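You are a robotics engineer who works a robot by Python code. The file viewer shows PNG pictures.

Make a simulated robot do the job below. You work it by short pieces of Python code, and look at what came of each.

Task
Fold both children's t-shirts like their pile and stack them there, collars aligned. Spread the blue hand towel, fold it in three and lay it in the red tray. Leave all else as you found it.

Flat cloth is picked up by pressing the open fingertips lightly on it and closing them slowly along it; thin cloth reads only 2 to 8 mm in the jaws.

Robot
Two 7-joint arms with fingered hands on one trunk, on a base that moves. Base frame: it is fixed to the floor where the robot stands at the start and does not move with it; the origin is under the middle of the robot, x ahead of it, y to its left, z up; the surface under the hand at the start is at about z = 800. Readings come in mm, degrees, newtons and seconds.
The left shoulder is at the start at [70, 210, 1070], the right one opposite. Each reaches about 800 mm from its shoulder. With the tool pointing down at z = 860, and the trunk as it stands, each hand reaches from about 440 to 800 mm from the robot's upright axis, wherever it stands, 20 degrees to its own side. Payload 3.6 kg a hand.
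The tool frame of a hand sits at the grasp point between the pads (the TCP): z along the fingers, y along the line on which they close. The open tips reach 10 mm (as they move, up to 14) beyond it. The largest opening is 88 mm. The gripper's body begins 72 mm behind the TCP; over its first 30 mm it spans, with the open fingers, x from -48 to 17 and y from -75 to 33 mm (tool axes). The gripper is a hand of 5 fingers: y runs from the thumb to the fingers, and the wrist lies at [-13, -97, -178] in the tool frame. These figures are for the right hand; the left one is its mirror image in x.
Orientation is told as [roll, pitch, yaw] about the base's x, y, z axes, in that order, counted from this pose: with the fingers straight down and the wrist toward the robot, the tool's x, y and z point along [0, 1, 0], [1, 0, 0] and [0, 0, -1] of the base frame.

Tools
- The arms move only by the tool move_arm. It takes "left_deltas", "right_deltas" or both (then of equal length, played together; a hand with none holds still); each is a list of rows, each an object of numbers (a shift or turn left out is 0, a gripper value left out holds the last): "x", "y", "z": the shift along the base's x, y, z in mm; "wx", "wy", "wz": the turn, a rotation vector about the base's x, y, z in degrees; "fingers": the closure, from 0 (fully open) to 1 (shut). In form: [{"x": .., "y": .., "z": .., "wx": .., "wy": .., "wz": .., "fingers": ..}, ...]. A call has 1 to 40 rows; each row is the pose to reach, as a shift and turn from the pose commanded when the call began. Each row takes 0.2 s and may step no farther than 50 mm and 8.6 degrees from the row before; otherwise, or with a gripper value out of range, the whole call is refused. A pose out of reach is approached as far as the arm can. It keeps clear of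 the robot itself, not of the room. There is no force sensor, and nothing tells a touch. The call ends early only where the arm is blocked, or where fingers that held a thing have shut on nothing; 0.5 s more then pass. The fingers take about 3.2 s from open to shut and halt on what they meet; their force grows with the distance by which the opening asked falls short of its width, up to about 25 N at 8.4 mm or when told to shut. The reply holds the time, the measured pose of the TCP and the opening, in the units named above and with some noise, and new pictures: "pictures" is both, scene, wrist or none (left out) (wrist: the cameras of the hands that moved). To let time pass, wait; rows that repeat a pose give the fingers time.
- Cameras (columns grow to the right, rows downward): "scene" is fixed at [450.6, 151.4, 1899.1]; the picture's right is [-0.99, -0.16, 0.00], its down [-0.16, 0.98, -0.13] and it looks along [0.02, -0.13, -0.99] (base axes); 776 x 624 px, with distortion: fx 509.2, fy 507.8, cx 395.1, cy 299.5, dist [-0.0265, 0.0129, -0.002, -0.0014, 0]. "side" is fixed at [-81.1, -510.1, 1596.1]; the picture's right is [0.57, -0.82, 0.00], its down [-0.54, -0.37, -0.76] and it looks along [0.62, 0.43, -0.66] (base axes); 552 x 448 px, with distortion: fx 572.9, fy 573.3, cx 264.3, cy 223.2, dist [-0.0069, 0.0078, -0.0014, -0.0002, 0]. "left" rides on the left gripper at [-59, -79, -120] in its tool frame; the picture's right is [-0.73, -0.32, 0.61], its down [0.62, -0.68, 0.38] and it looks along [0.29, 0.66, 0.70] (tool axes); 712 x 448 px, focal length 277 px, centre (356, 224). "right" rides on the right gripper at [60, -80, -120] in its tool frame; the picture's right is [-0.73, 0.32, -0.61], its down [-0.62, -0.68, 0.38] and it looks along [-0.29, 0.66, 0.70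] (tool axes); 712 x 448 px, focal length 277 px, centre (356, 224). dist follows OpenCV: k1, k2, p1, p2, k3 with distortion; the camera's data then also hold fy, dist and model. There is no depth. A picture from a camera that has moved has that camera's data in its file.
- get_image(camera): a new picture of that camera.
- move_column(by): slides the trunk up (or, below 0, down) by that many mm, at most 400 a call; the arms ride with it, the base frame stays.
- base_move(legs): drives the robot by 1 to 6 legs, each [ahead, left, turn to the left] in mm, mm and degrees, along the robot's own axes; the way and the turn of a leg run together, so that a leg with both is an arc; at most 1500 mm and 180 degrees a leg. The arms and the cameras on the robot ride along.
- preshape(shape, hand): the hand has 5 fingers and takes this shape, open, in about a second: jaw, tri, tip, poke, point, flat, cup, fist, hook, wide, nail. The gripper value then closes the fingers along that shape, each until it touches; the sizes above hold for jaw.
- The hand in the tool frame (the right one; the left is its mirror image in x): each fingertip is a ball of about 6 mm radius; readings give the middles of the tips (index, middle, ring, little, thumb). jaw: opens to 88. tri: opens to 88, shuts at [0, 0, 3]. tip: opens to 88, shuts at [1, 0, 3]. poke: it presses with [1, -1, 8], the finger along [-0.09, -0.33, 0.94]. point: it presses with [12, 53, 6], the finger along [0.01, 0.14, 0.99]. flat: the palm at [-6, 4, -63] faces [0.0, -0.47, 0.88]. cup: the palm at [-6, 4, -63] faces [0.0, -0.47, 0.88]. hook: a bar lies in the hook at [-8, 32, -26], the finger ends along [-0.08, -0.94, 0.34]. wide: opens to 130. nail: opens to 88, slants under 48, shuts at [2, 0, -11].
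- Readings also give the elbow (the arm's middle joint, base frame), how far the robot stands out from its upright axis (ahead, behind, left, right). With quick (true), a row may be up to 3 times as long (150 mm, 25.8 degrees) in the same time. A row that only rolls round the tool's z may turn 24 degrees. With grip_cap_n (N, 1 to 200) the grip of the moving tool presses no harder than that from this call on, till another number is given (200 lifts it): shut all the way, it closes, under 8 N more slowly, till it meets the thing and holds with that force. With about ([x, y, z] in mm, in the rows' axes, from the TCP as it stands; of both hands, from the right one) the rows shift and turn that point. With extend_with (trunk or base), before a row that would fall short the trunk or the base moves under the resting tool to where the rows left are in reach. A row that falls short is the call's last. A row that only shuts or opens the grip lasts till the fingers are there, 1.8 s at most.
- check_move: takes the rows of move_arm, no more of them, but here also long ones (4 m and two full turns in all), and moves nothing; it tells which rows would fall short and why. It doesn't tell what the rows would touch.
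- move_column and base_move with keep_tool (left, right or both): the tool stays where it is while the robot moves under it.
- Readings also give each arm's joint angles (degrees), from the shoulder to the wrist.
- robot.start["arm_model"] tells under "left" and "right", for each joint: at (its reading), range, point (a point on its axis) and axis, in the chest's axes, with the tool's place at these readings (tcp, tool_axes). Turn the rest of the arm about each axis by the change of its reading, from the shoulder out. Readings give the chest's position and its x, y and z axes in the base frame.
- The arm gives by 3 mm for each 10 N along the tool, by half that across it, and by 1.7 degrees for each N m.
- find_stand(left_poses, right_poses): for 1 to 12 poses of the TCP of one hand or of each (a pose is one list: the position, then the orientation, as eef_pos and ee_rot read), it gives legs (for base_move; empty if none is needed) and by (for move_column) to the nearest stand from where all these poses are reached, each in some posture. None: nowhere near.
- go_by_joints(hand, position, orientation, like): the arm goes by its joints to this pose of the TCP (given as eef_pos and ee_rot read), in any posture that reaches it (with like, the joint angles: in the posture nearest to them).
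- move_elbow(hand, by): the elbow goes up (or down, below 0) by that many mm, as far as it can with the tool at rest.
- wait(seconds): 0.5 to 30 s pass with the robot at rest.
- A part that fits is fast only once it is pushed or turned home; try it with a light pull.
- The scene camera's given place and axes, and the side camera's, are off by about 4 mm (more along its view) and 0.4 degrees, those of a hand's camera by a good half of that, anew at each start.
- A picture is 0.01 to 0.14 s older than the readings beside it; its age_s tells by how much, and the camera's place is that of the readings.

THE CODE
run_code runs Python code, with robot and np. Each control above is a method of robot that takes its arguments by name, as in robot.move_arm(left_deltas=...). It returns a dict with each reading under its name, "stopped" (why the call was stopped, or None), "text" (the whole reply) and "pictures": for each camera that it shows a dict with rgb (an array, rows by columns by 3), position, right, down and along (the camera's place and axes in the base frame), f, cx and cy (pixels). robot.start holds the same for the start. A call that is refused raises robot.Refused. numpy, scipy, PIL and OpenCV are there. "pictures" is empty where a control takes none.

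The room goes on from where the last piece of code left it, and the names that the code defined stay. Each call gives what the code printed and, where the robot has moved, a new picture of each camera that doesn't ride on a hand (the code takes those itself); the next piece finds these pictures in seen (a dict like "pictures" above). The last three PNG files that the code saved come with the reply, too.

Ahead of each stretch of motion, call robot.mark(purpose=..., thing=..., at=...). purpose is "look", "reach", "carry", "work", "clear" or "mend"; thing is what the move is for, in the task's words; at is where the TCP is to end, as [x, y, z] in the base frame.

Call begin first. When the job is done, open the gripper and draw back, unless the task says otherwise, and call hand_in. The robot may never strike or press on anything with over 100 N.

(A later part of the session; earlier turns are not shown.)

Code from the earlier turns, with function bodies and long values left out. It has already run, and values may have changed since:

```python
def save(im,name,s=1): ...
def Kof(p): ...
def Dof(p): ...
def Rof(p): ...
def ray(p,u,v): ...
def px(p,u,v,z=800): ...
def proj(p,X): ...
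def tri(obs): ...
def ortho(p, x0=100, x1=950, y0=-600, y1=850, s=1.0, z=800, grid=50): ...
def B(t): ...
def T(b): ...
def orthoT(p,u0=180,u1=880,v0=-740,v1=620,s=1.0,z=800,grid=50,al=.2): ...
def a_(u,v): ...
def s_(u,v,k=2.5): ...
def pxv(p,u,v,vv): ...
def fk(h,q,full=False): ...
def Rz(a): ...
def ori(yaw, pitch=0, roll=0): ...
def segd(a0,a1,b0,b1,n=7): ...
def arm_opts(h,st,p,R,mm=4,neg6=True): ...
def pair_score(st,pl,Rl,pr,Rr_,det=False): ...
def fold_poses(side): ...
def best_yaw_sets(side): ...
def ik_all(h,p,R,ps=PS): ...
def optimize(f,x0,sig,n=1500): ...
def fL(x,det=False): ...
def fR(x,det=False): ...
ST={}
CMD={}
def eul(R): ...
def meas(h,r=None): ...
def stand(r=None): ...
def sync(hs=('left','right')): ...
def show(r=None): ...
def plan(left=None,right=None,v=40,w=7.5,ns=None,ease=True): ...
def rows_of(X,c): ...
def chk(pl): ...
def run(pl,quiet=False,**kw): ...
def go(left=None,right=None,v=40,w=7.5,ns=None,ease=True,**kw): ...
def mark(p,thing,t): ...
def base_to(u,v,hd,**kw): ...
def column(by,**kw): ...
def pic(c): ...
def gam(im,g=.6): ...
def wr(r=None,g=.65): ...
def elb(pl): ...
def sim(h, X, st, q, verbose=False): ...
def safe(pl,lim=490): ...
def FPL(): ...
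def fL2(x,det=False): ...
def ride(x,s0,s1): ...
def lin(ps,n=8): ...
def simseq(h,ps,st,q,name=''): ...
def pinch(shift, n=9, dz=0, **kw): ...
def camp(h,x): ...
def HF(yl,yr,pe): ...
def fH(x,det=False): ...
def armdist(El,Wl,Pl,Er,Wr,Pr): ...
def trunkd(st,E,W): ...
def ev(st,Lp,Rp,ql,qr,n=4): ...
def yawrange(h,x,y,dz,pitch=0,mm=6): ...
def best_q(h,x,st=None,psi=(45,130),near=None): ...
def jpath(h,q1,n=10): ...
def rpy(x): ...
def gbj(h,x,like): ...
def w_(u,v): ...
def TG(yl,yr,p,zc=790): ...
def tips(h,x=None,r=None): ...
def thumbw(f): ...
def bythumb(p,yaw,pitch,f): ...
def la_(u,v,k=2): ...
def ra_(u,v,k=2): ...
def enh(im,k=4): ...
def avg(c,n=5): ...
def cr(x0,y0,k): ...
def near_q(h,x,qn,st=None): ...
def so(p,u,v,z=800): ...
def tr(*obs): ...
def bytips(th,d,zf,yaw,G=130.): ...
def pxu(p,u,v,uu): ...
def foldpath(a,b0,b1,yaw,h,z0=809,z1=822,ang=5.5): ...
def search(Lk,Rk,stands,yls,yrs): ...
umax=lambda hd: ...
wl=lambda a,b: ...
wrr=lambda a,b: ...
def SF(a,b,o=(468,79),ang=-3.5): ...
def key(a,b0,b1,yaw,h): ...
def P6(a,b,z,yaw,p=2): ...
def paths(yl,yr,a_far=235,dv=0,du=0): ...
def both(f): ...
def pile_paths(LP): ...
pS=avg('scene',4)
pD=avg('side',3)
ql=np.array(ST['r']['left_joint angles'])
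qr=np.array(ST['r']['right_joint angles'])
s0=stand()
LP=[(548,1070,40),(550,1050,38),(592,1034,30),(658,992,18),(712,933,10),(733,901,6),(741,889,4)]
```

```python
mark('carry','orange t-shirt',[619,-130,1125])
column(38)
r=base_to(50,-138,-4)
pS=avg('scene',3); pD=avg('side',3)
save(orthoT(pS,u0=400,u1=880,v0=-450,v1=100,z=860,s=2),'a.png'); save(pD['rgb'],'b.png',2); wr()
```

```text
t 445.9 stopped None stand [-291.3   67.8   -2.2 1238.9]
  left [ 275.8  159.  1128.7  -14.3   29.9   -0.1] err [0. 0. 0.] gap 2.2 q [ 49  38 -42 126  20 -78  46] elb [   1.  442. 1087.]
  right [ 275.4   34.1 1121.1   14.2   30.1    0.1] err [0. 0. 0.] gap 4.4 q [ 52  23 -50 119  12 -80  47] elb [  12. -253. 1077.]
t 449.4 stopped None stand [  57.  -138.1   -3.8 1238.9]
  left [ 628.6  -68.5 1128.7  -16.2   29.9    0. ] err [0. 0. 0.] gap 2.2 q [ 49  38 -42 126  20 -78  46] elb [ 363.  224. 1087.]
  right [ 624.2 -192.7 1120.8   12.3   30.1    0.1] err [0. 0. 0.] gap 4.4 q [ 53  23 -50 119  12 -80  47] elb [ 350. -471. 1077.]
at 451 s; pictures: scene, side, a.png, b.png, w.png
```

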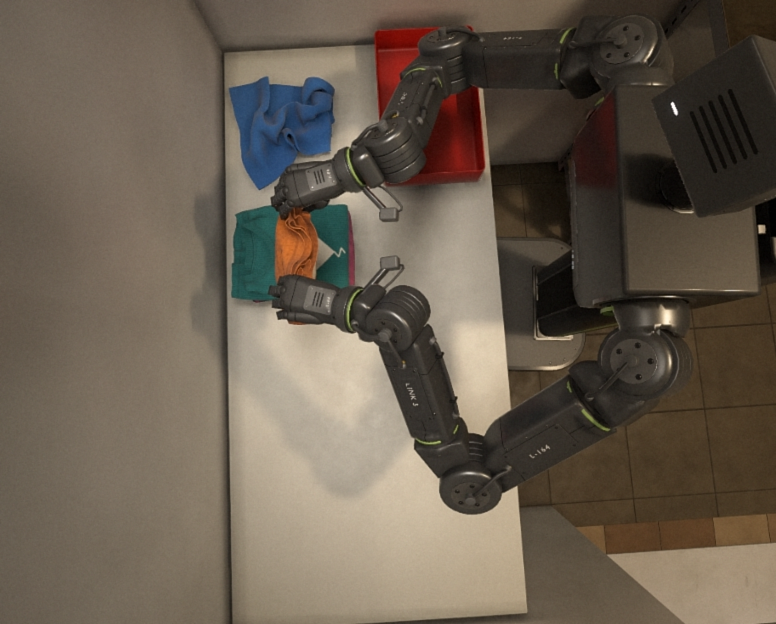

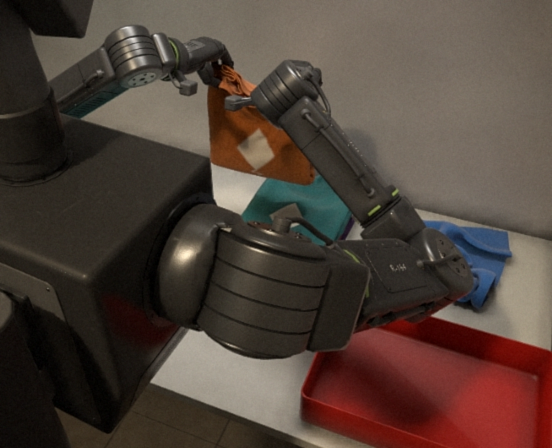

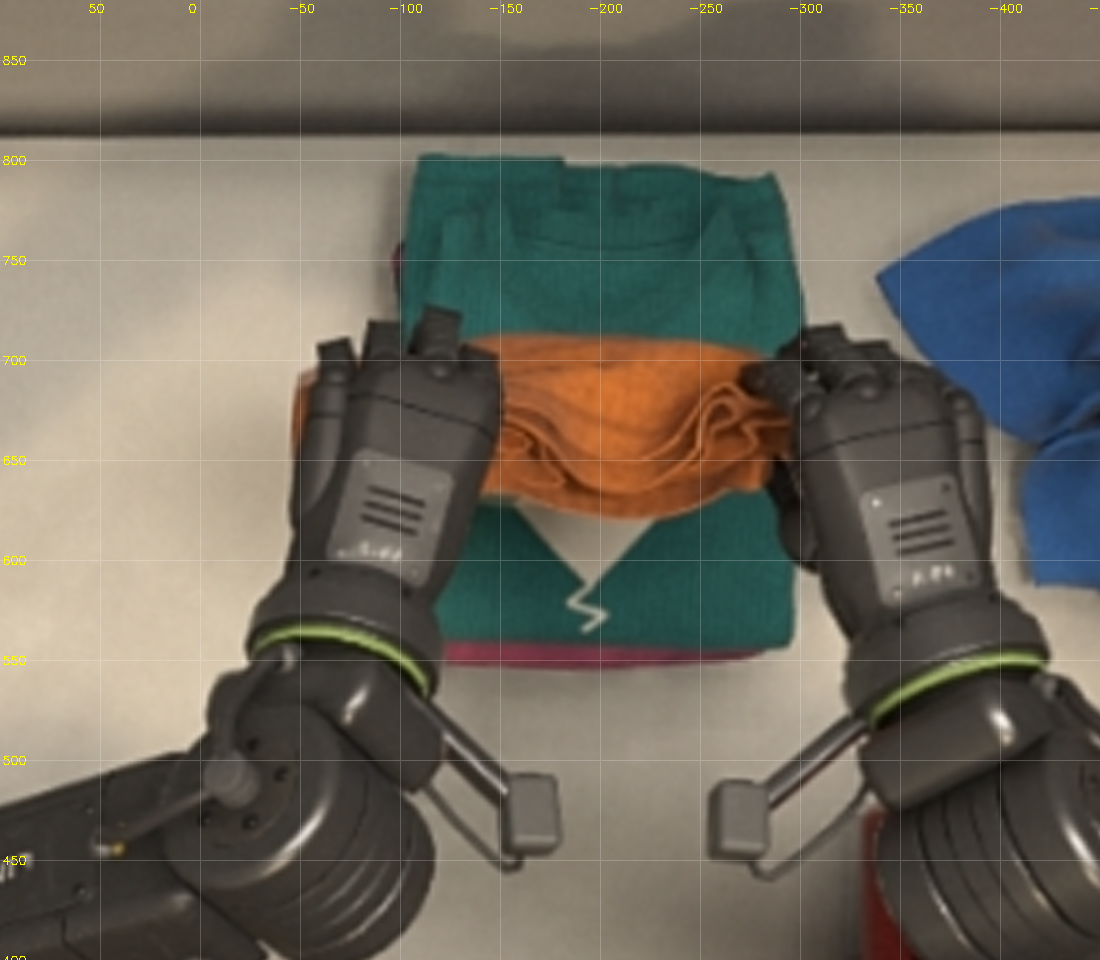

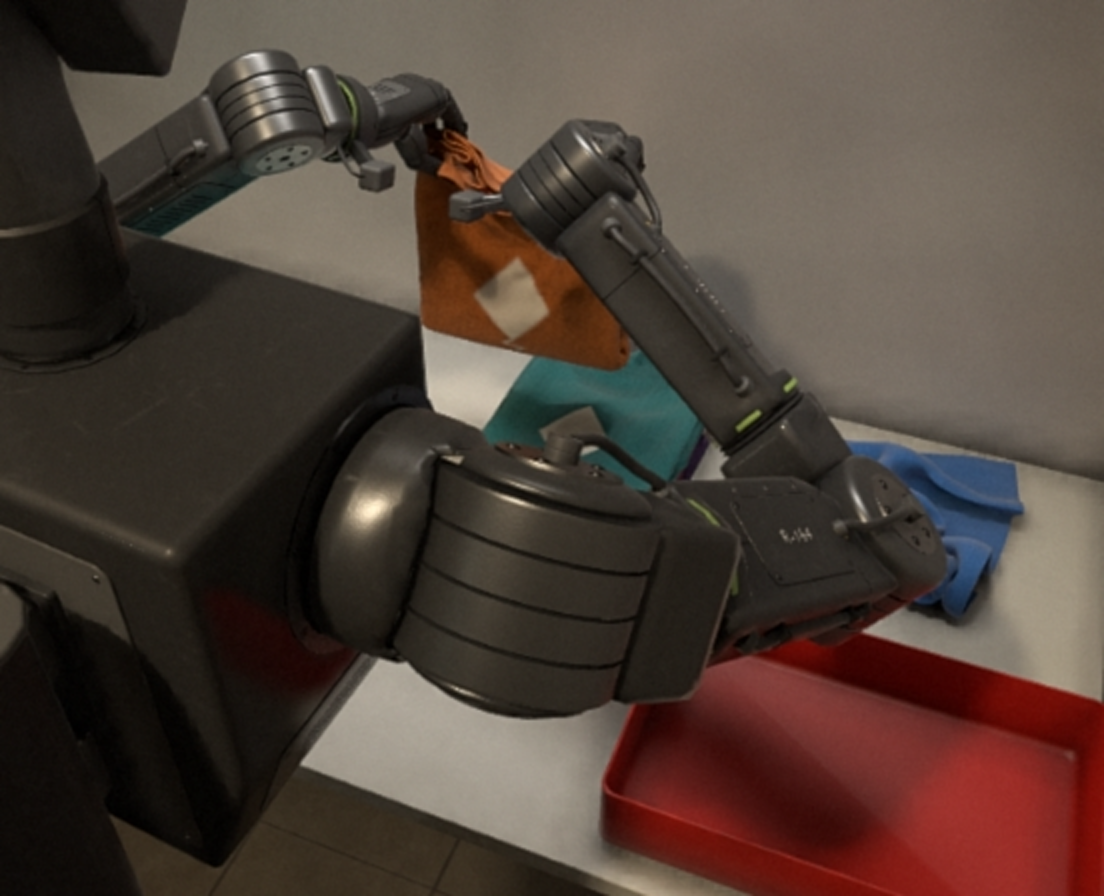

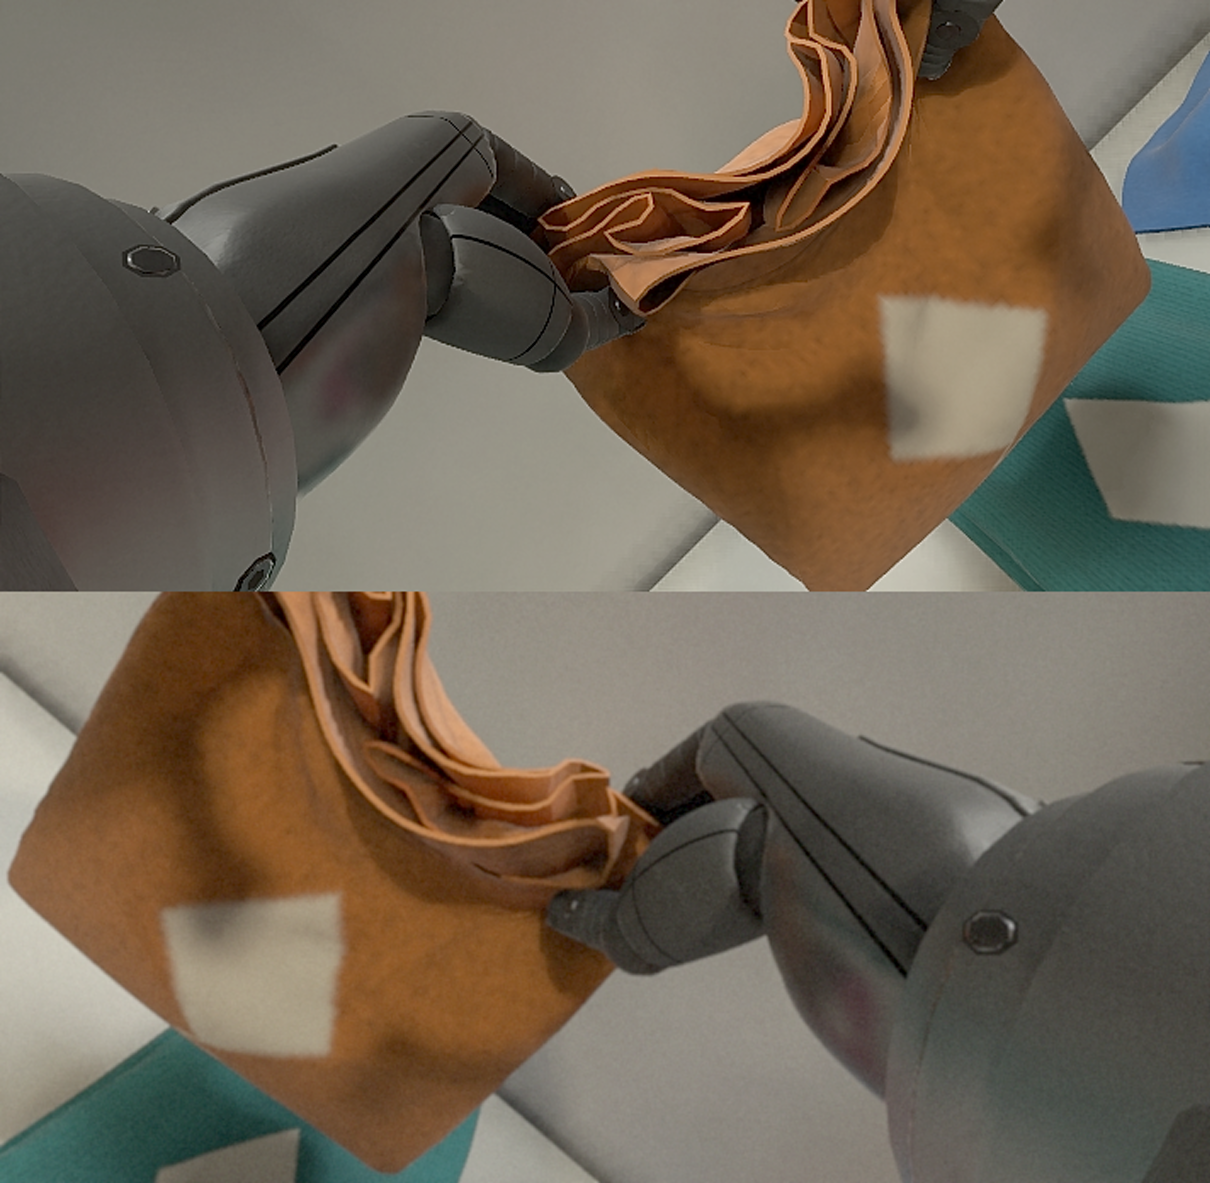

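```python
pL=pic('left');pR=pic('right')
print('left corner',tr((pR,*wrr(10,880)),(pD,211,164)))
print('right corner',tr((pL,*wl(1150,280)),(pR,*wrr(390,1170)),(pD,313.5,181.5)))
print('diamond top',tr((pL,*wl(878,296)),(pR,*wrr(340,893)),(pD,259,129)))
print('diamond L',tr((pL,*wl(893,460)),(pR,*wrr(162,910)),(pD,237,146)))
print('diamond R',tr((pL,*wl(1047,311)),(pR,*wrr(330,1055)),(pD,275,155)))
print('teal diamond L',tr((pL,*wl(1113,515)),so(pS,637,-168)), T(px(pL,*wl(1066,400),860)))
save(np.hstack([gam(pL['rgb']),gam(pR['rgb'])]),'w.png')
```

```text
left corner (array([624.9, -32.4, 951.1]), [1.8, 1.8])
right corner (array([ 639.3, -233. ,  948.5]), [1.4, 8.0, 8.6])
diamond top (array([ 628.8, -133.4, 1051.7]), [2.8, 3.4, 1.7])
diamond L (array([ 610.6,  -95.5, 1015.4]), [1.4, 3.3, 3.0])
diamond R (array([ 611.1, -170.8, 1014.1]), [1.3, 3.7, 2.6])
teal diamond L (array([ 625.8, -151.7,  874.7]), [1.3, 1.3]) [ 678.62656731 -193.67213217  860.        ]
at 451 s; pictures: w.png
```

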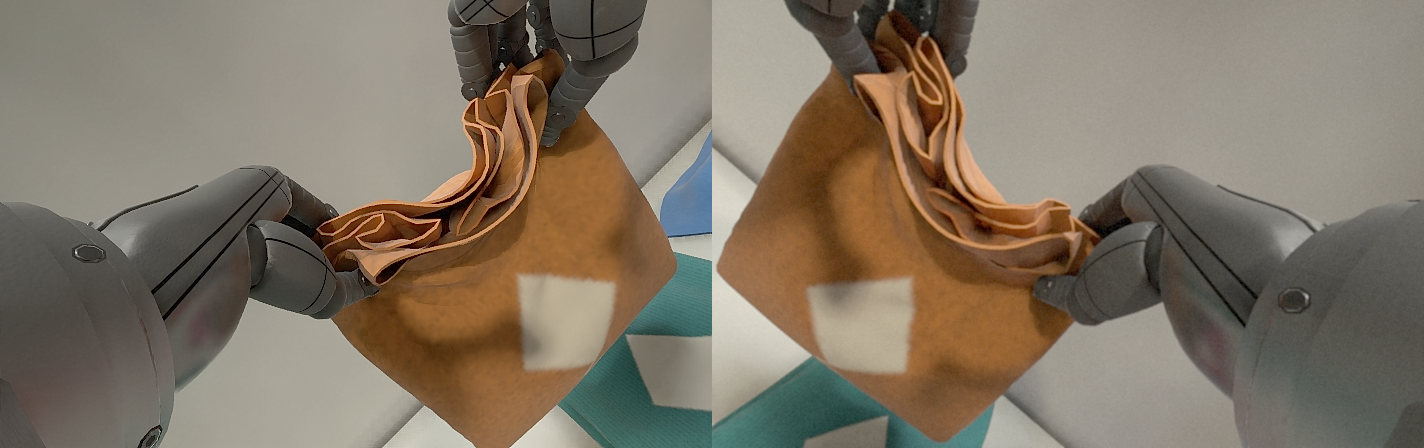

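```python
LP=[(548,1085,38),(540,1056,38)]
Lp=[[u+1,-135.5,z+6,-16,p,0,1] for u,z,p in LP]; Rp=[[u,-263.5,z,14,p,0,1] for u,z,p in LP]
pl=plan(Lp,Rp,v=[25,12],w=4)
if safe(pl):
    mark('carry','orange t-shirt',[540,-200,1058])
    r=run(pl,pictures='wrist')
    pS=avg('scene',3); pD=avg('side',3)
    save(orthoT(pS,u0=400,u1=880,v0=-450,v1=100,z=860,s=2),'a.png'); save(pD['rgb'],'b.png',2); wr()
```

```text
left margin 0.0 elbow v 130.0 229.0 z 970.0 wrist u/v 451.0 -72.0 -20.0 q [ 21.  20. -43. 135. -16. -75.  39.]
right margin 5.0 elbow v -556.0 -493.0 z 1036.0 wrist u/v 443.0 -321.0 -256.0 q [ 26.  44. -44. 137.  -2. -62.  52.]
check: 8 rows; left hand would fall short: row 7, 8 (row 7: joint 3, 6 at its end (1 is at the shoulder); short by 9.0 mm and 0.0 degrees; another posture of the arm reaches the last pose; with extend_with the robot looks for a place from which the rows are in reach)
at 451 s; pictures: scene, side
```

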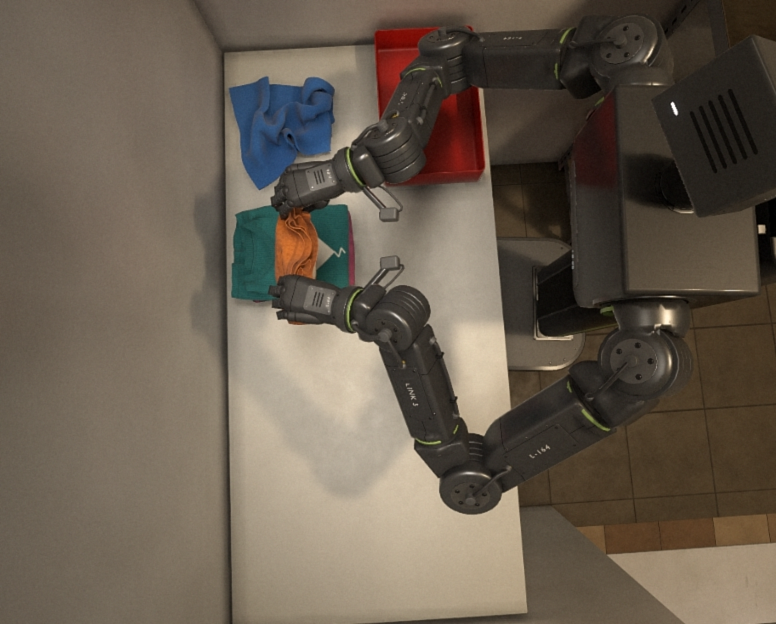

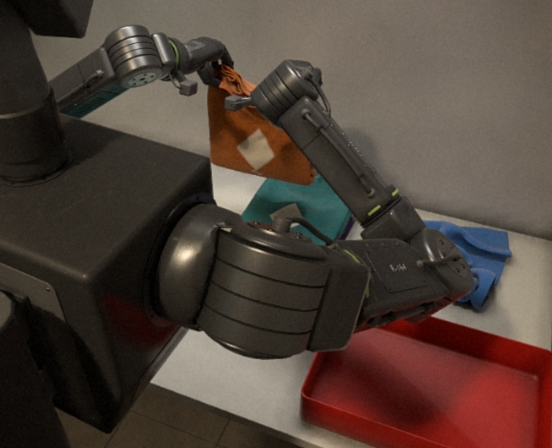

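```python
def lay(LP,yl=-16,yr=14): return [[u+1,-135.5,z+(6 if z>950 else 3),yl,p,0,1] for u,z,p in LP],[[u,-263.5,z,yr,p,0,1] for u,z,p in LP]
for yl in (-16,-22,-28):
  for p0 in (38,44,50):
    LP=[(548,1085,p0-2),(540,1056,p0),(548,1044,p0-1),(592,1028,p0-10),(658,990,20),(712,933,10),(733,901,6),(741,889,4)]
    Lp,Rp=lay(LP,yl); print('---',yl,p0); pl=plan(Lp,Rp,v=25,w=5); safe(pl)
```

```text
--- -16 38
left margin 0.0 elbow v 73.0 231.0 z 1018.0 wrist u/v 641.0 -93.0 -21.0 q [ 55.   8. -53.  55.  27. -54.  28.]
right margin 4.0 elbow v -555.0 -416.0 z 1034.0 wrist u/v 638.0 -321.0 -257.0 q [ 57.  13. -56.  54.  39. -49.  18.]
check: 18 rows; every row is in reach
--- -16 44
left margin 0.0 elbow v 73.0 218.0 z 1012.0 wrist u/v 641.0 -93.0 -20.0 q [ 55.   8. -53.  55.  27. -54.  28.]
right margin 5.0 elbow v -558.0 -416.0 z 1029.0 wrist u/v 638.0 -322.0 -257.0 q [ 57.  13. -56.  54.  39. -49.  18.]
check: 18 rows; left hand would fall short: row 5, 6, 7 (row 5: joint 3, 6 at its end (1 is at the shoulder); short by 7.0 mm and 1.0 degrees; another posture of the arm reaches the last pose; with extend_with the robot looks for a place from which the rows are in reach)
--- -16 50
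left margin 4.0 elbow v 79.0 219.0 z 1025.0 wrist u/v 641.0 -93.0 -19.0 q [ 57.  10. -59.  55.  30. -53.  31.]
right margin 6.0 elbow v -558.0 -416.0 z 1023.0 wrist u/v 638.0 -324.0 -257.0 q [ 57.  13. -56.  54.  39. -49.  18.]
check: 19 rows; every row is in reach
--- -22 38
left margin 2.0 elbow v 83.0 219.0 z 1037.0 wrist u/v 646.0 -83.0 -17.0 q [ 57.  11. -58.  55.  36. -50.  22.]
right margin 4.0 elbow v -555.0 -416.0 z 1034.0 wrist u/v 638.0 -321.0 -257.0 q [ 57.  13. -56.  54.  39. -49.  18.]
check: 18 rows; every row is in reach
--- -22 44
left margin 5.0 elbow v 83.0 220.0 z 1031.0 wrist u/v 646.0 -83.0 -17.0 q [ 57.  11. -58.  55.  36. -50.  22.]
right margin 5.0 elbow v -558.0 -416.0 z 1029.0 wrist u/v 638.0 -322.0 -257.0 q [ 57.  13. -56.  54.  39. -49.  18.]
check: 18 rows; every row is in reach
--- -22 50
left margin 6.0 elbow v 83.0 225.0 z 1025.0 wrist u/v 646.0 -83.0 -16.0 q [ 57.  11. -58.  55.  36. -50.  22.]
right margin 6.0 elbow v -558.0 -416.0 z 1023.0 wrist u/v 638.0 -324.0 -257.0 q [ 57.  13. -56.  54.  39. -49.  18.]
check: 19 rows; every row is in reach
--- -28 38
left margin 5.0 elbow v 85.0 226.0 z 1037.0 wrist u/v 652.0 -73.0 -14.0 q [ 58.  11. -58.  53.  42. -48.  12.]
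right margin 4.0 elbow v -555.0 -416.0 z 1034.0 wrist u/v 638.0 -321.0 -257.0 q [ 57.  13. -56.  54.  39. -49.  18.]
check: 18 rows; every row is in reach
--- -28 44
left margin 6.0 elbow v 85.0 232.0 z 1031.0 wrist u/v 652.0 -73.0 -14.0 q [ 58.  11. -58.  53.  42. -48.  12.]
right margin 5.0 elbow v -558.0 -416.0 z 1029.0 wrist u/v 638.0 -322.0 -257.0 q [ 57.  13. -56.  54.  39. -49.  18.]
check: 18 rows; every row is in reach
--- -28 50
left margin 7.0 elbow v 85.0 237.0 z 1025.0 wrist u/v 652.0 -73.0 -13.0 q [ 58.  11. -58.  53.  42. -48.  12.]
right margin 6.0 elbow v -558.0 -416.0 z 1023.0 wrist u/v 638.0 -324.0 -257.0 q [ 57.  13. -56.  54.  39. -49.  18.]
check: 19 rows; every row is in reach
at 451 s; pictures: scene, side
```

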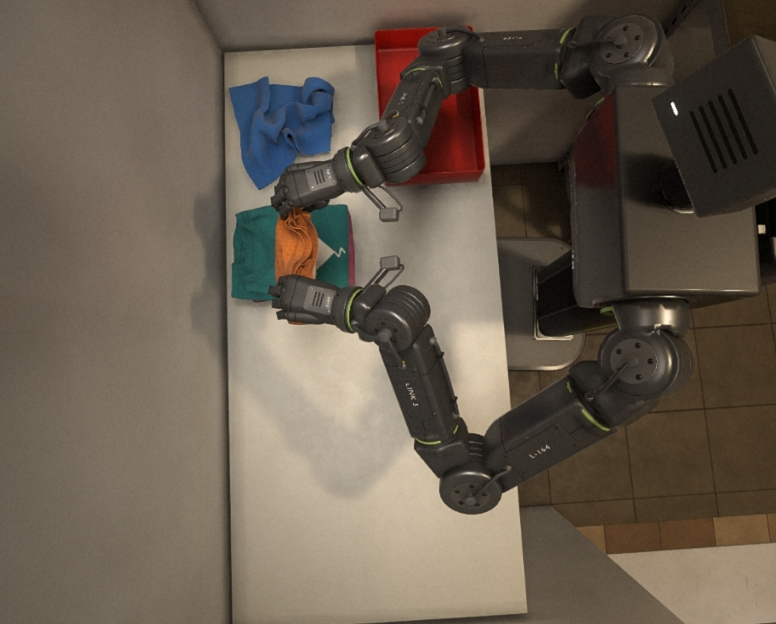

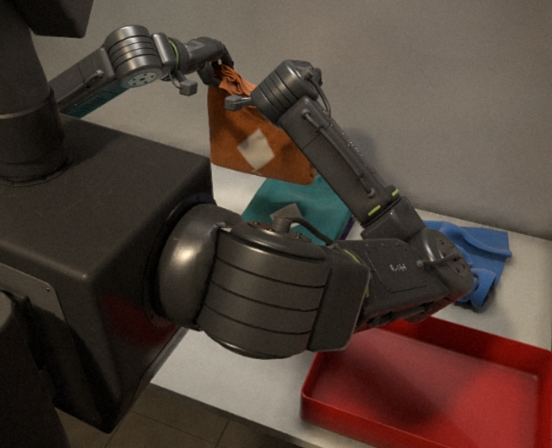

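```python
LP=[(548,1085,39),(540,1058,41)]
Lp,Rp=lay(LP,-24,17)
pl=plan(Lp,Rp,v=[25,12],w=4)
if safe(pl):
    mark('carry','orange t-shirt',[540,-200,1060])
    r=run(pl,pictures='wrist')
    pS=avg('scene',3); pD=avg('side',3)
    save(orthoT(pS,u0=400,u1=880,v0=-450,v1=100,z=860,s=2),'a.png'); save(gam(pD['rgb'][50:300,130:420]),'b.png',3.5); wr()
```

```text
left margin 5.0 elbow v 212.0 222.0 z 1036.0 wrist u/v 453.0 -48.0 -15.0 q [ 35.  37. -57. 135. -10. -67.  58.]
right margin 5.0 elbow v -560.0 -494.0 z 1034.0 wrist u/v 444.0 -331.0 -258.0 q [ 23.  45. -41. 137.  -2. -55.  51.]
check: 8 rows; every row is in reach
t 453.1 stopped None stand [  57.1 -138.1   -3.8 1239.4]
  left [ 540.5 -135.9 1064.6  -23.9   41.    -0.2] err [-0.5 -0.4  0.6] gap 2.2 q [ 31  36 -54 137 -11 -67  55] elb [ 306.  216. 1023.]
  right [ 538.9 -264.  1058.2   17.    40.9    0. ] err [-1.1 -0.5  0.2] gap 4.4 q [ 25  47 -45 138  -4 -56  55] elb [ 213. -570. 1044.]
at 454 s; pictures: scene, side, a.png, b.png, w.png
```

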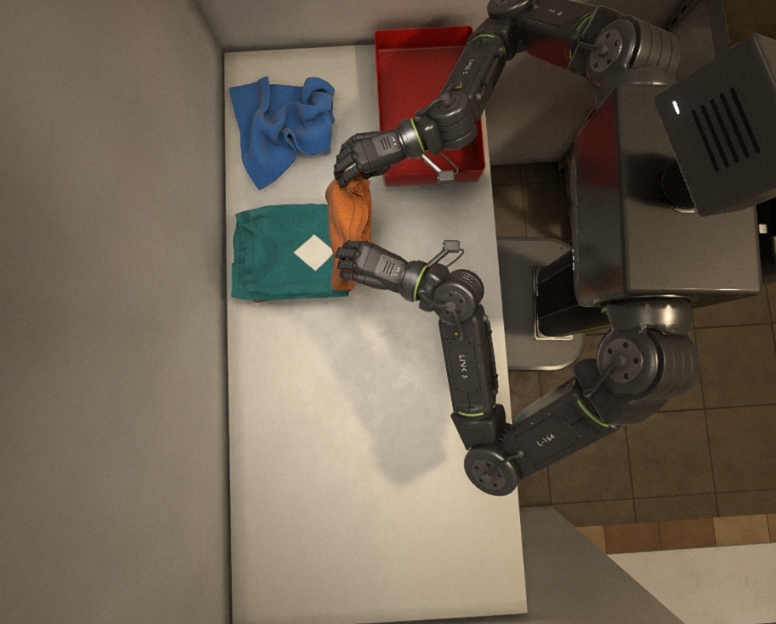

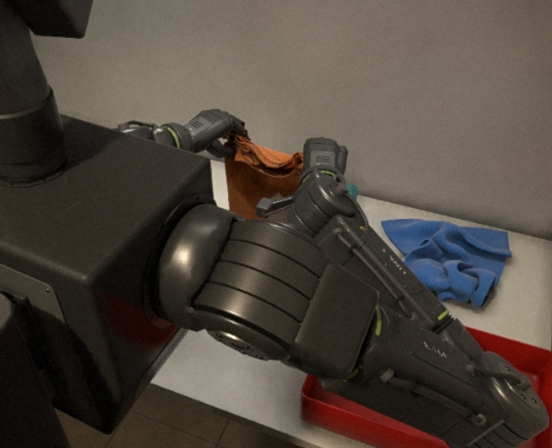

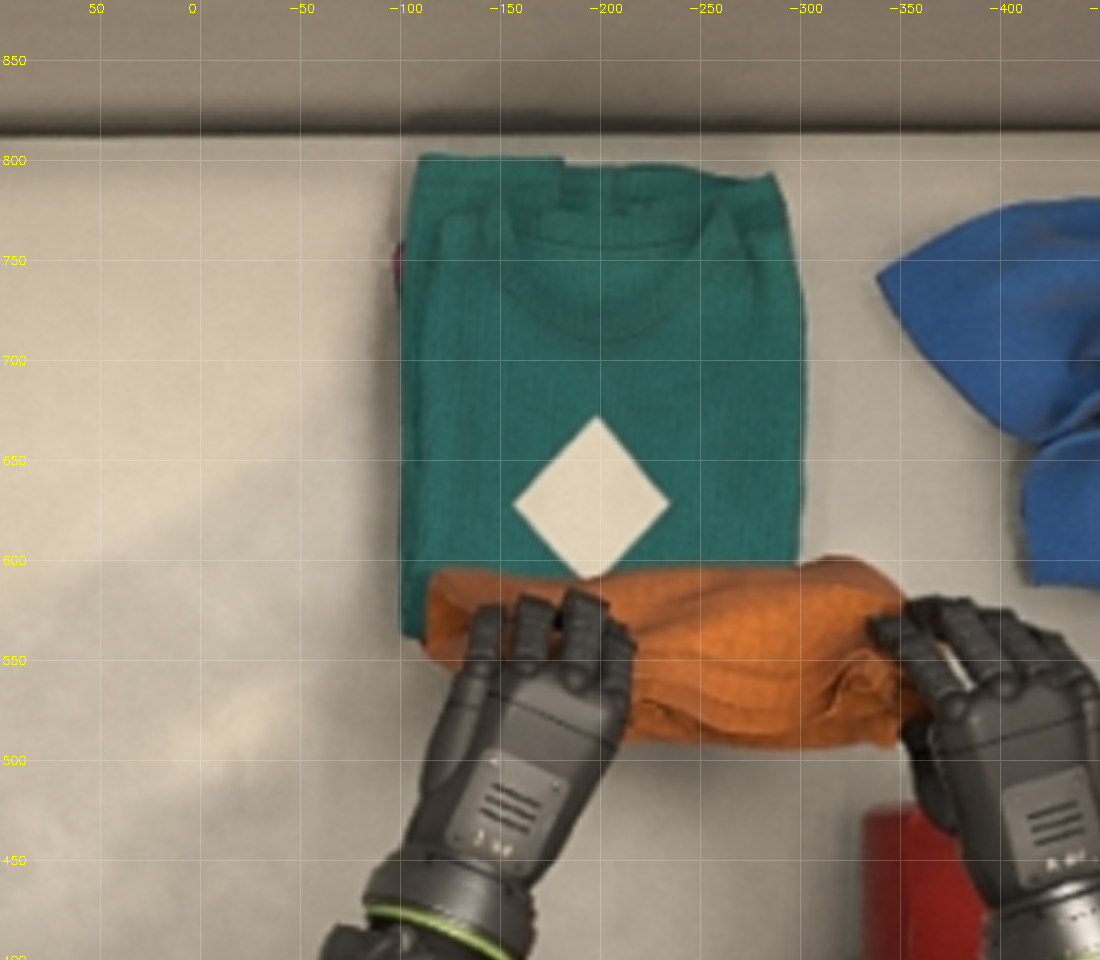

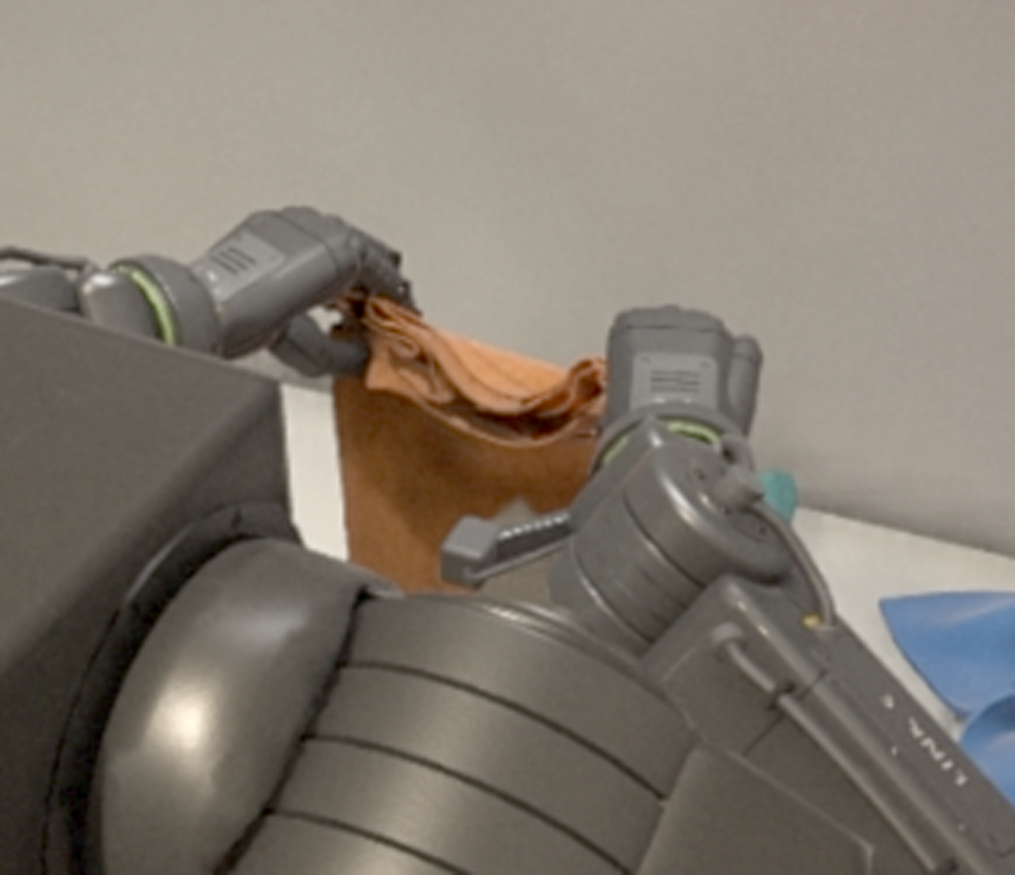

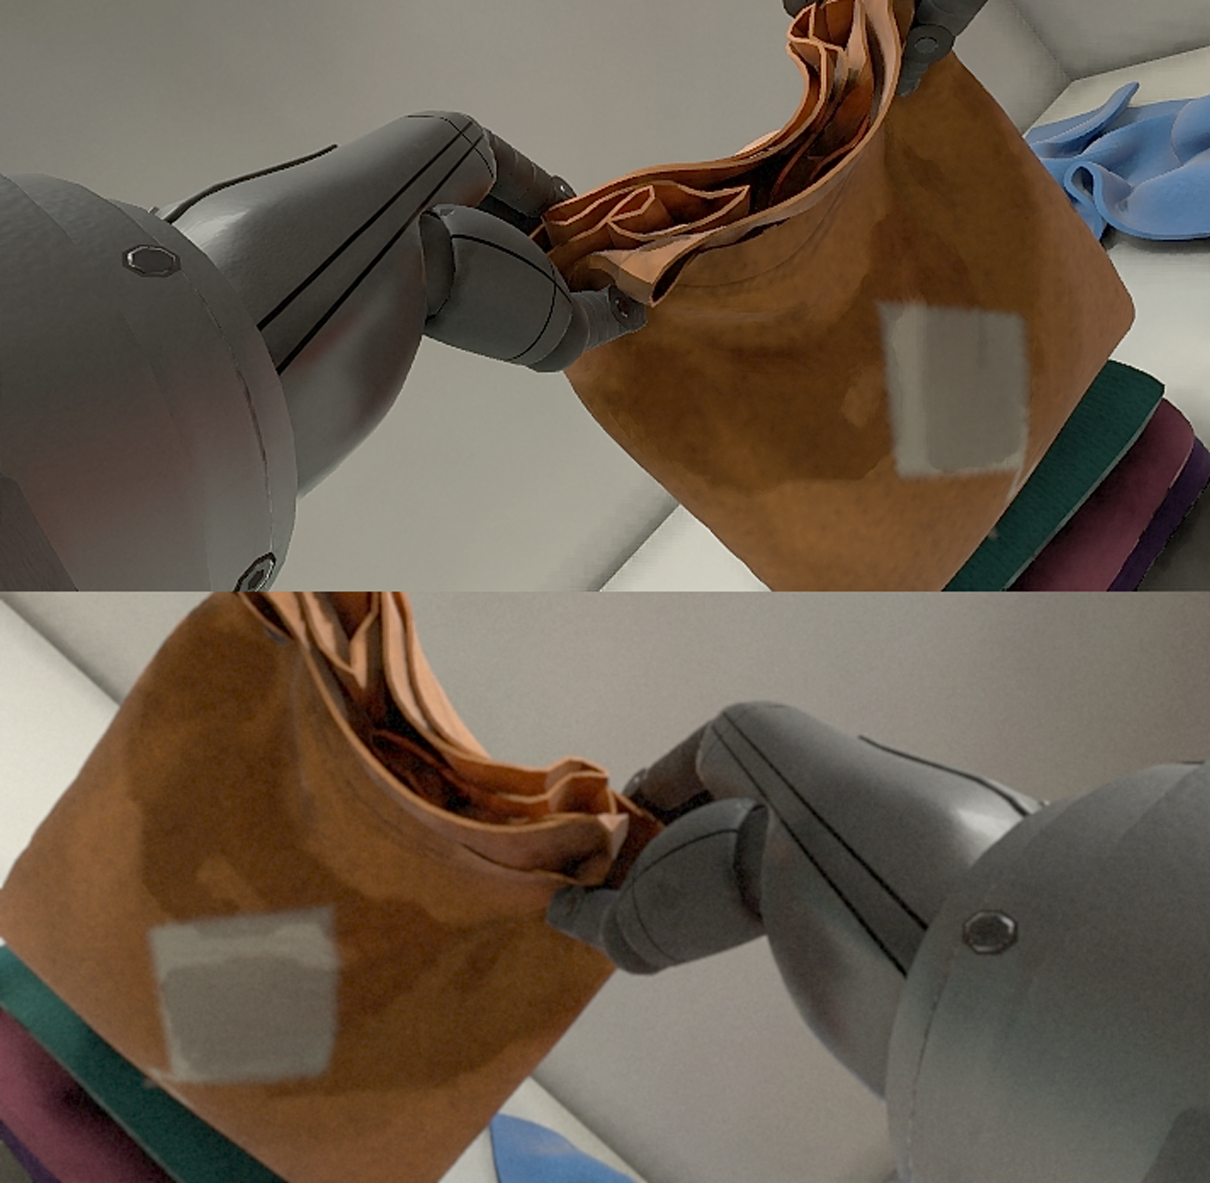

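```python
pL=pic('left');pR=pic('right')
print('tail',tr((pL,*wl(1010,495)),(pR,*wrr(150,1072))))
print('diamond bottom',tr((pL,*wl(1025,468)),(pR,*wrr(172,1080))))
print('diamond top',tr((pL,*wl(878,303)),(pR,*wrr(335,905))))
print('right corner',tr((pL,*wl(1132,315)),so(pS,590,-325,860)))
print('teal tail',tr((pL,*wl(995,535)),(pR,*wrr(148,1085))))
print('teal corner R',T(px(pL,*wl(1163,385),858)))
save(np.vstack([gam(pL['rgb']),gam(pR['rgb'])]),'w.png',1.4)
```

```text
tail (array([ 537.2, -193.4,  907. ]), [2.5, 2.5])
diamond bottom (array([ 532.7, -202.4,  915.7]), [2.2, 2.2])
diamond top (array([ 539.5, -203.4,  996.1]), [1.5, 1.5])
right corner (array([ 590.3, -327.4,  855. ]), [0.6, 0.6])
teal tail (array([ 562.9, -186.7,  867.8]), [2.1, 2.1])
teal corner R [ 559.606031   -289.14508657  858.        ]
at 454 s; pictures: w.png
```

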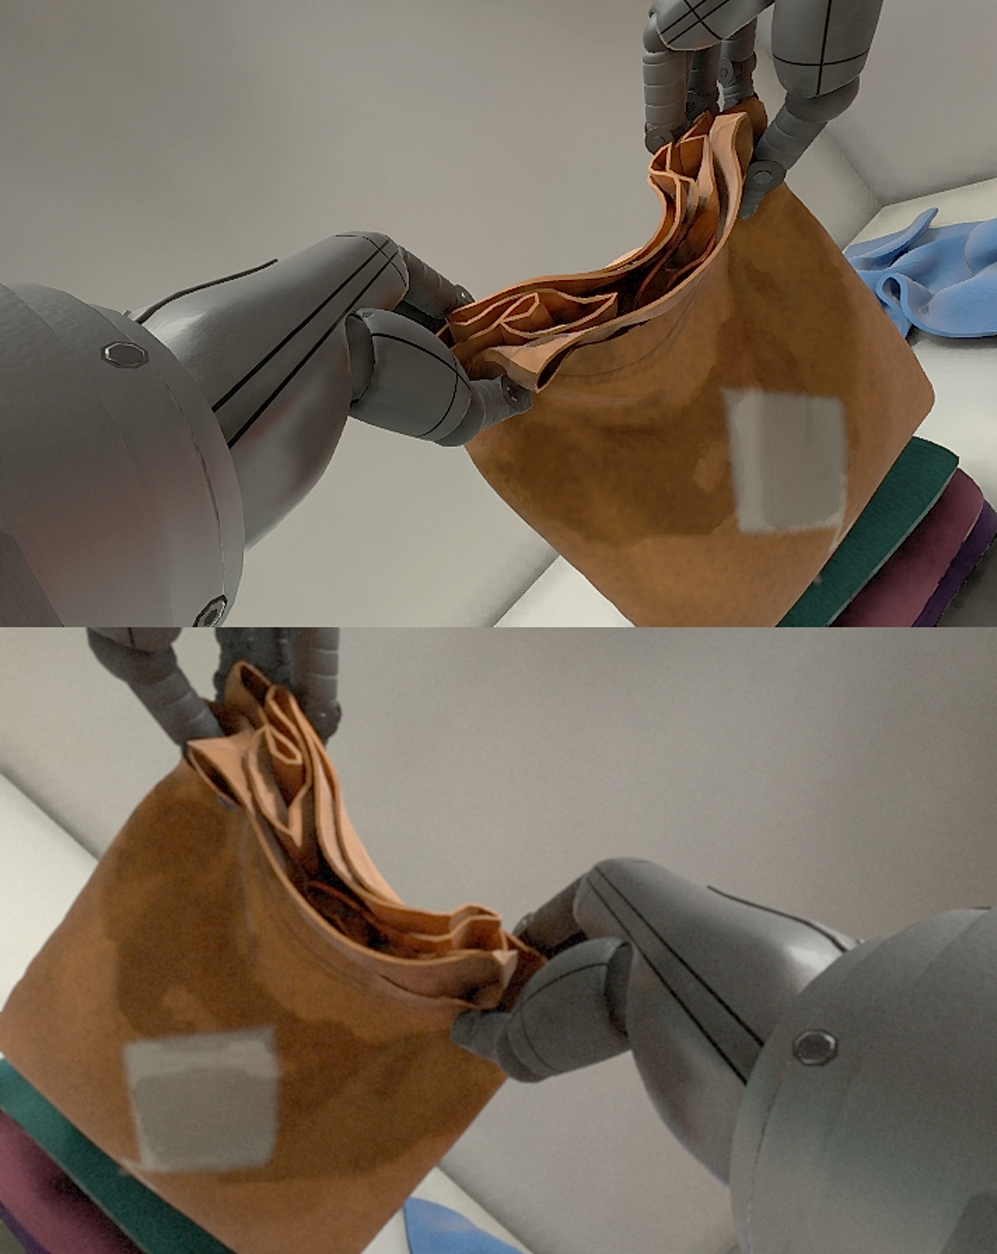

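```python
LP=[(536,1046,41),(548,1036,40),(590,1025,33),(655,991,20),(708,936,10),(730,904,5),(738,890,2)]
yl=[-24,-24,-22,-18,-16,-15,-15]; yr=[17,17,16,15,15,15,15]
Lp=[[u+1,-133,z+(6 if z>950 else 3),y,p,0,1] for (u,z,p),y in zip(LP,yl)]; Rp=[[u,-262,z,y,p,0,1] for (u,z,p),y in zip(LP,yr)]
pl=plan(Lp,Rp,v=[8,10,16,20,20,16,10],w=4)
if safe(pl):
    mark('carry','orange t-shirt',[738,-198,891])
    r=run(pl,pictures='wrist')
    pS=avg('scene',3); pD=avg('side',3)
    save(orthoT(pS,u0=400,u1=880,v0=-450,v1=100,z=875,s=2),'a.png'); save(gam(pD['rgb'][50:300,150:440]),'b.png',3.5); wr()
```

```text
left margin 8.0 elbow v 71.0 214.0 z 1012.0 wrist u/v 643.0 -94.0 -44.0 q [ 55.   8. -53.  55.  28. -56.  28.]
right margin 7.0 elbow v -560.0 -413.0 z 1030.0 wrist u/v 642.0 -330.0 -301.0 q [ 57.  13. -56.  53.  41. -51.  15.]
check: 19 rows; every row is in reach
t 458.0 stopped None stand [  57.1 -138.1   -3.8 1239.1]
  left [ 738.1 -133.   893.5  -15.2    2.    -0.1] err [-0.9  0.   0.5] gap 2.0 q [ 54  11 -55  61  28 -58  31] elb [ 406.   84. 1075.]
  right [ 737.2 -262.2  890.5   15.1    2.2    0. ] err [-0.8 -0.2  0.5] gap 4.4 q [ 57  15 -58  58  39 -52  19] elb [ 373. -427. 1086.]
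at 465 s; pictures: scene, side, a.png, b.png, w.png
```

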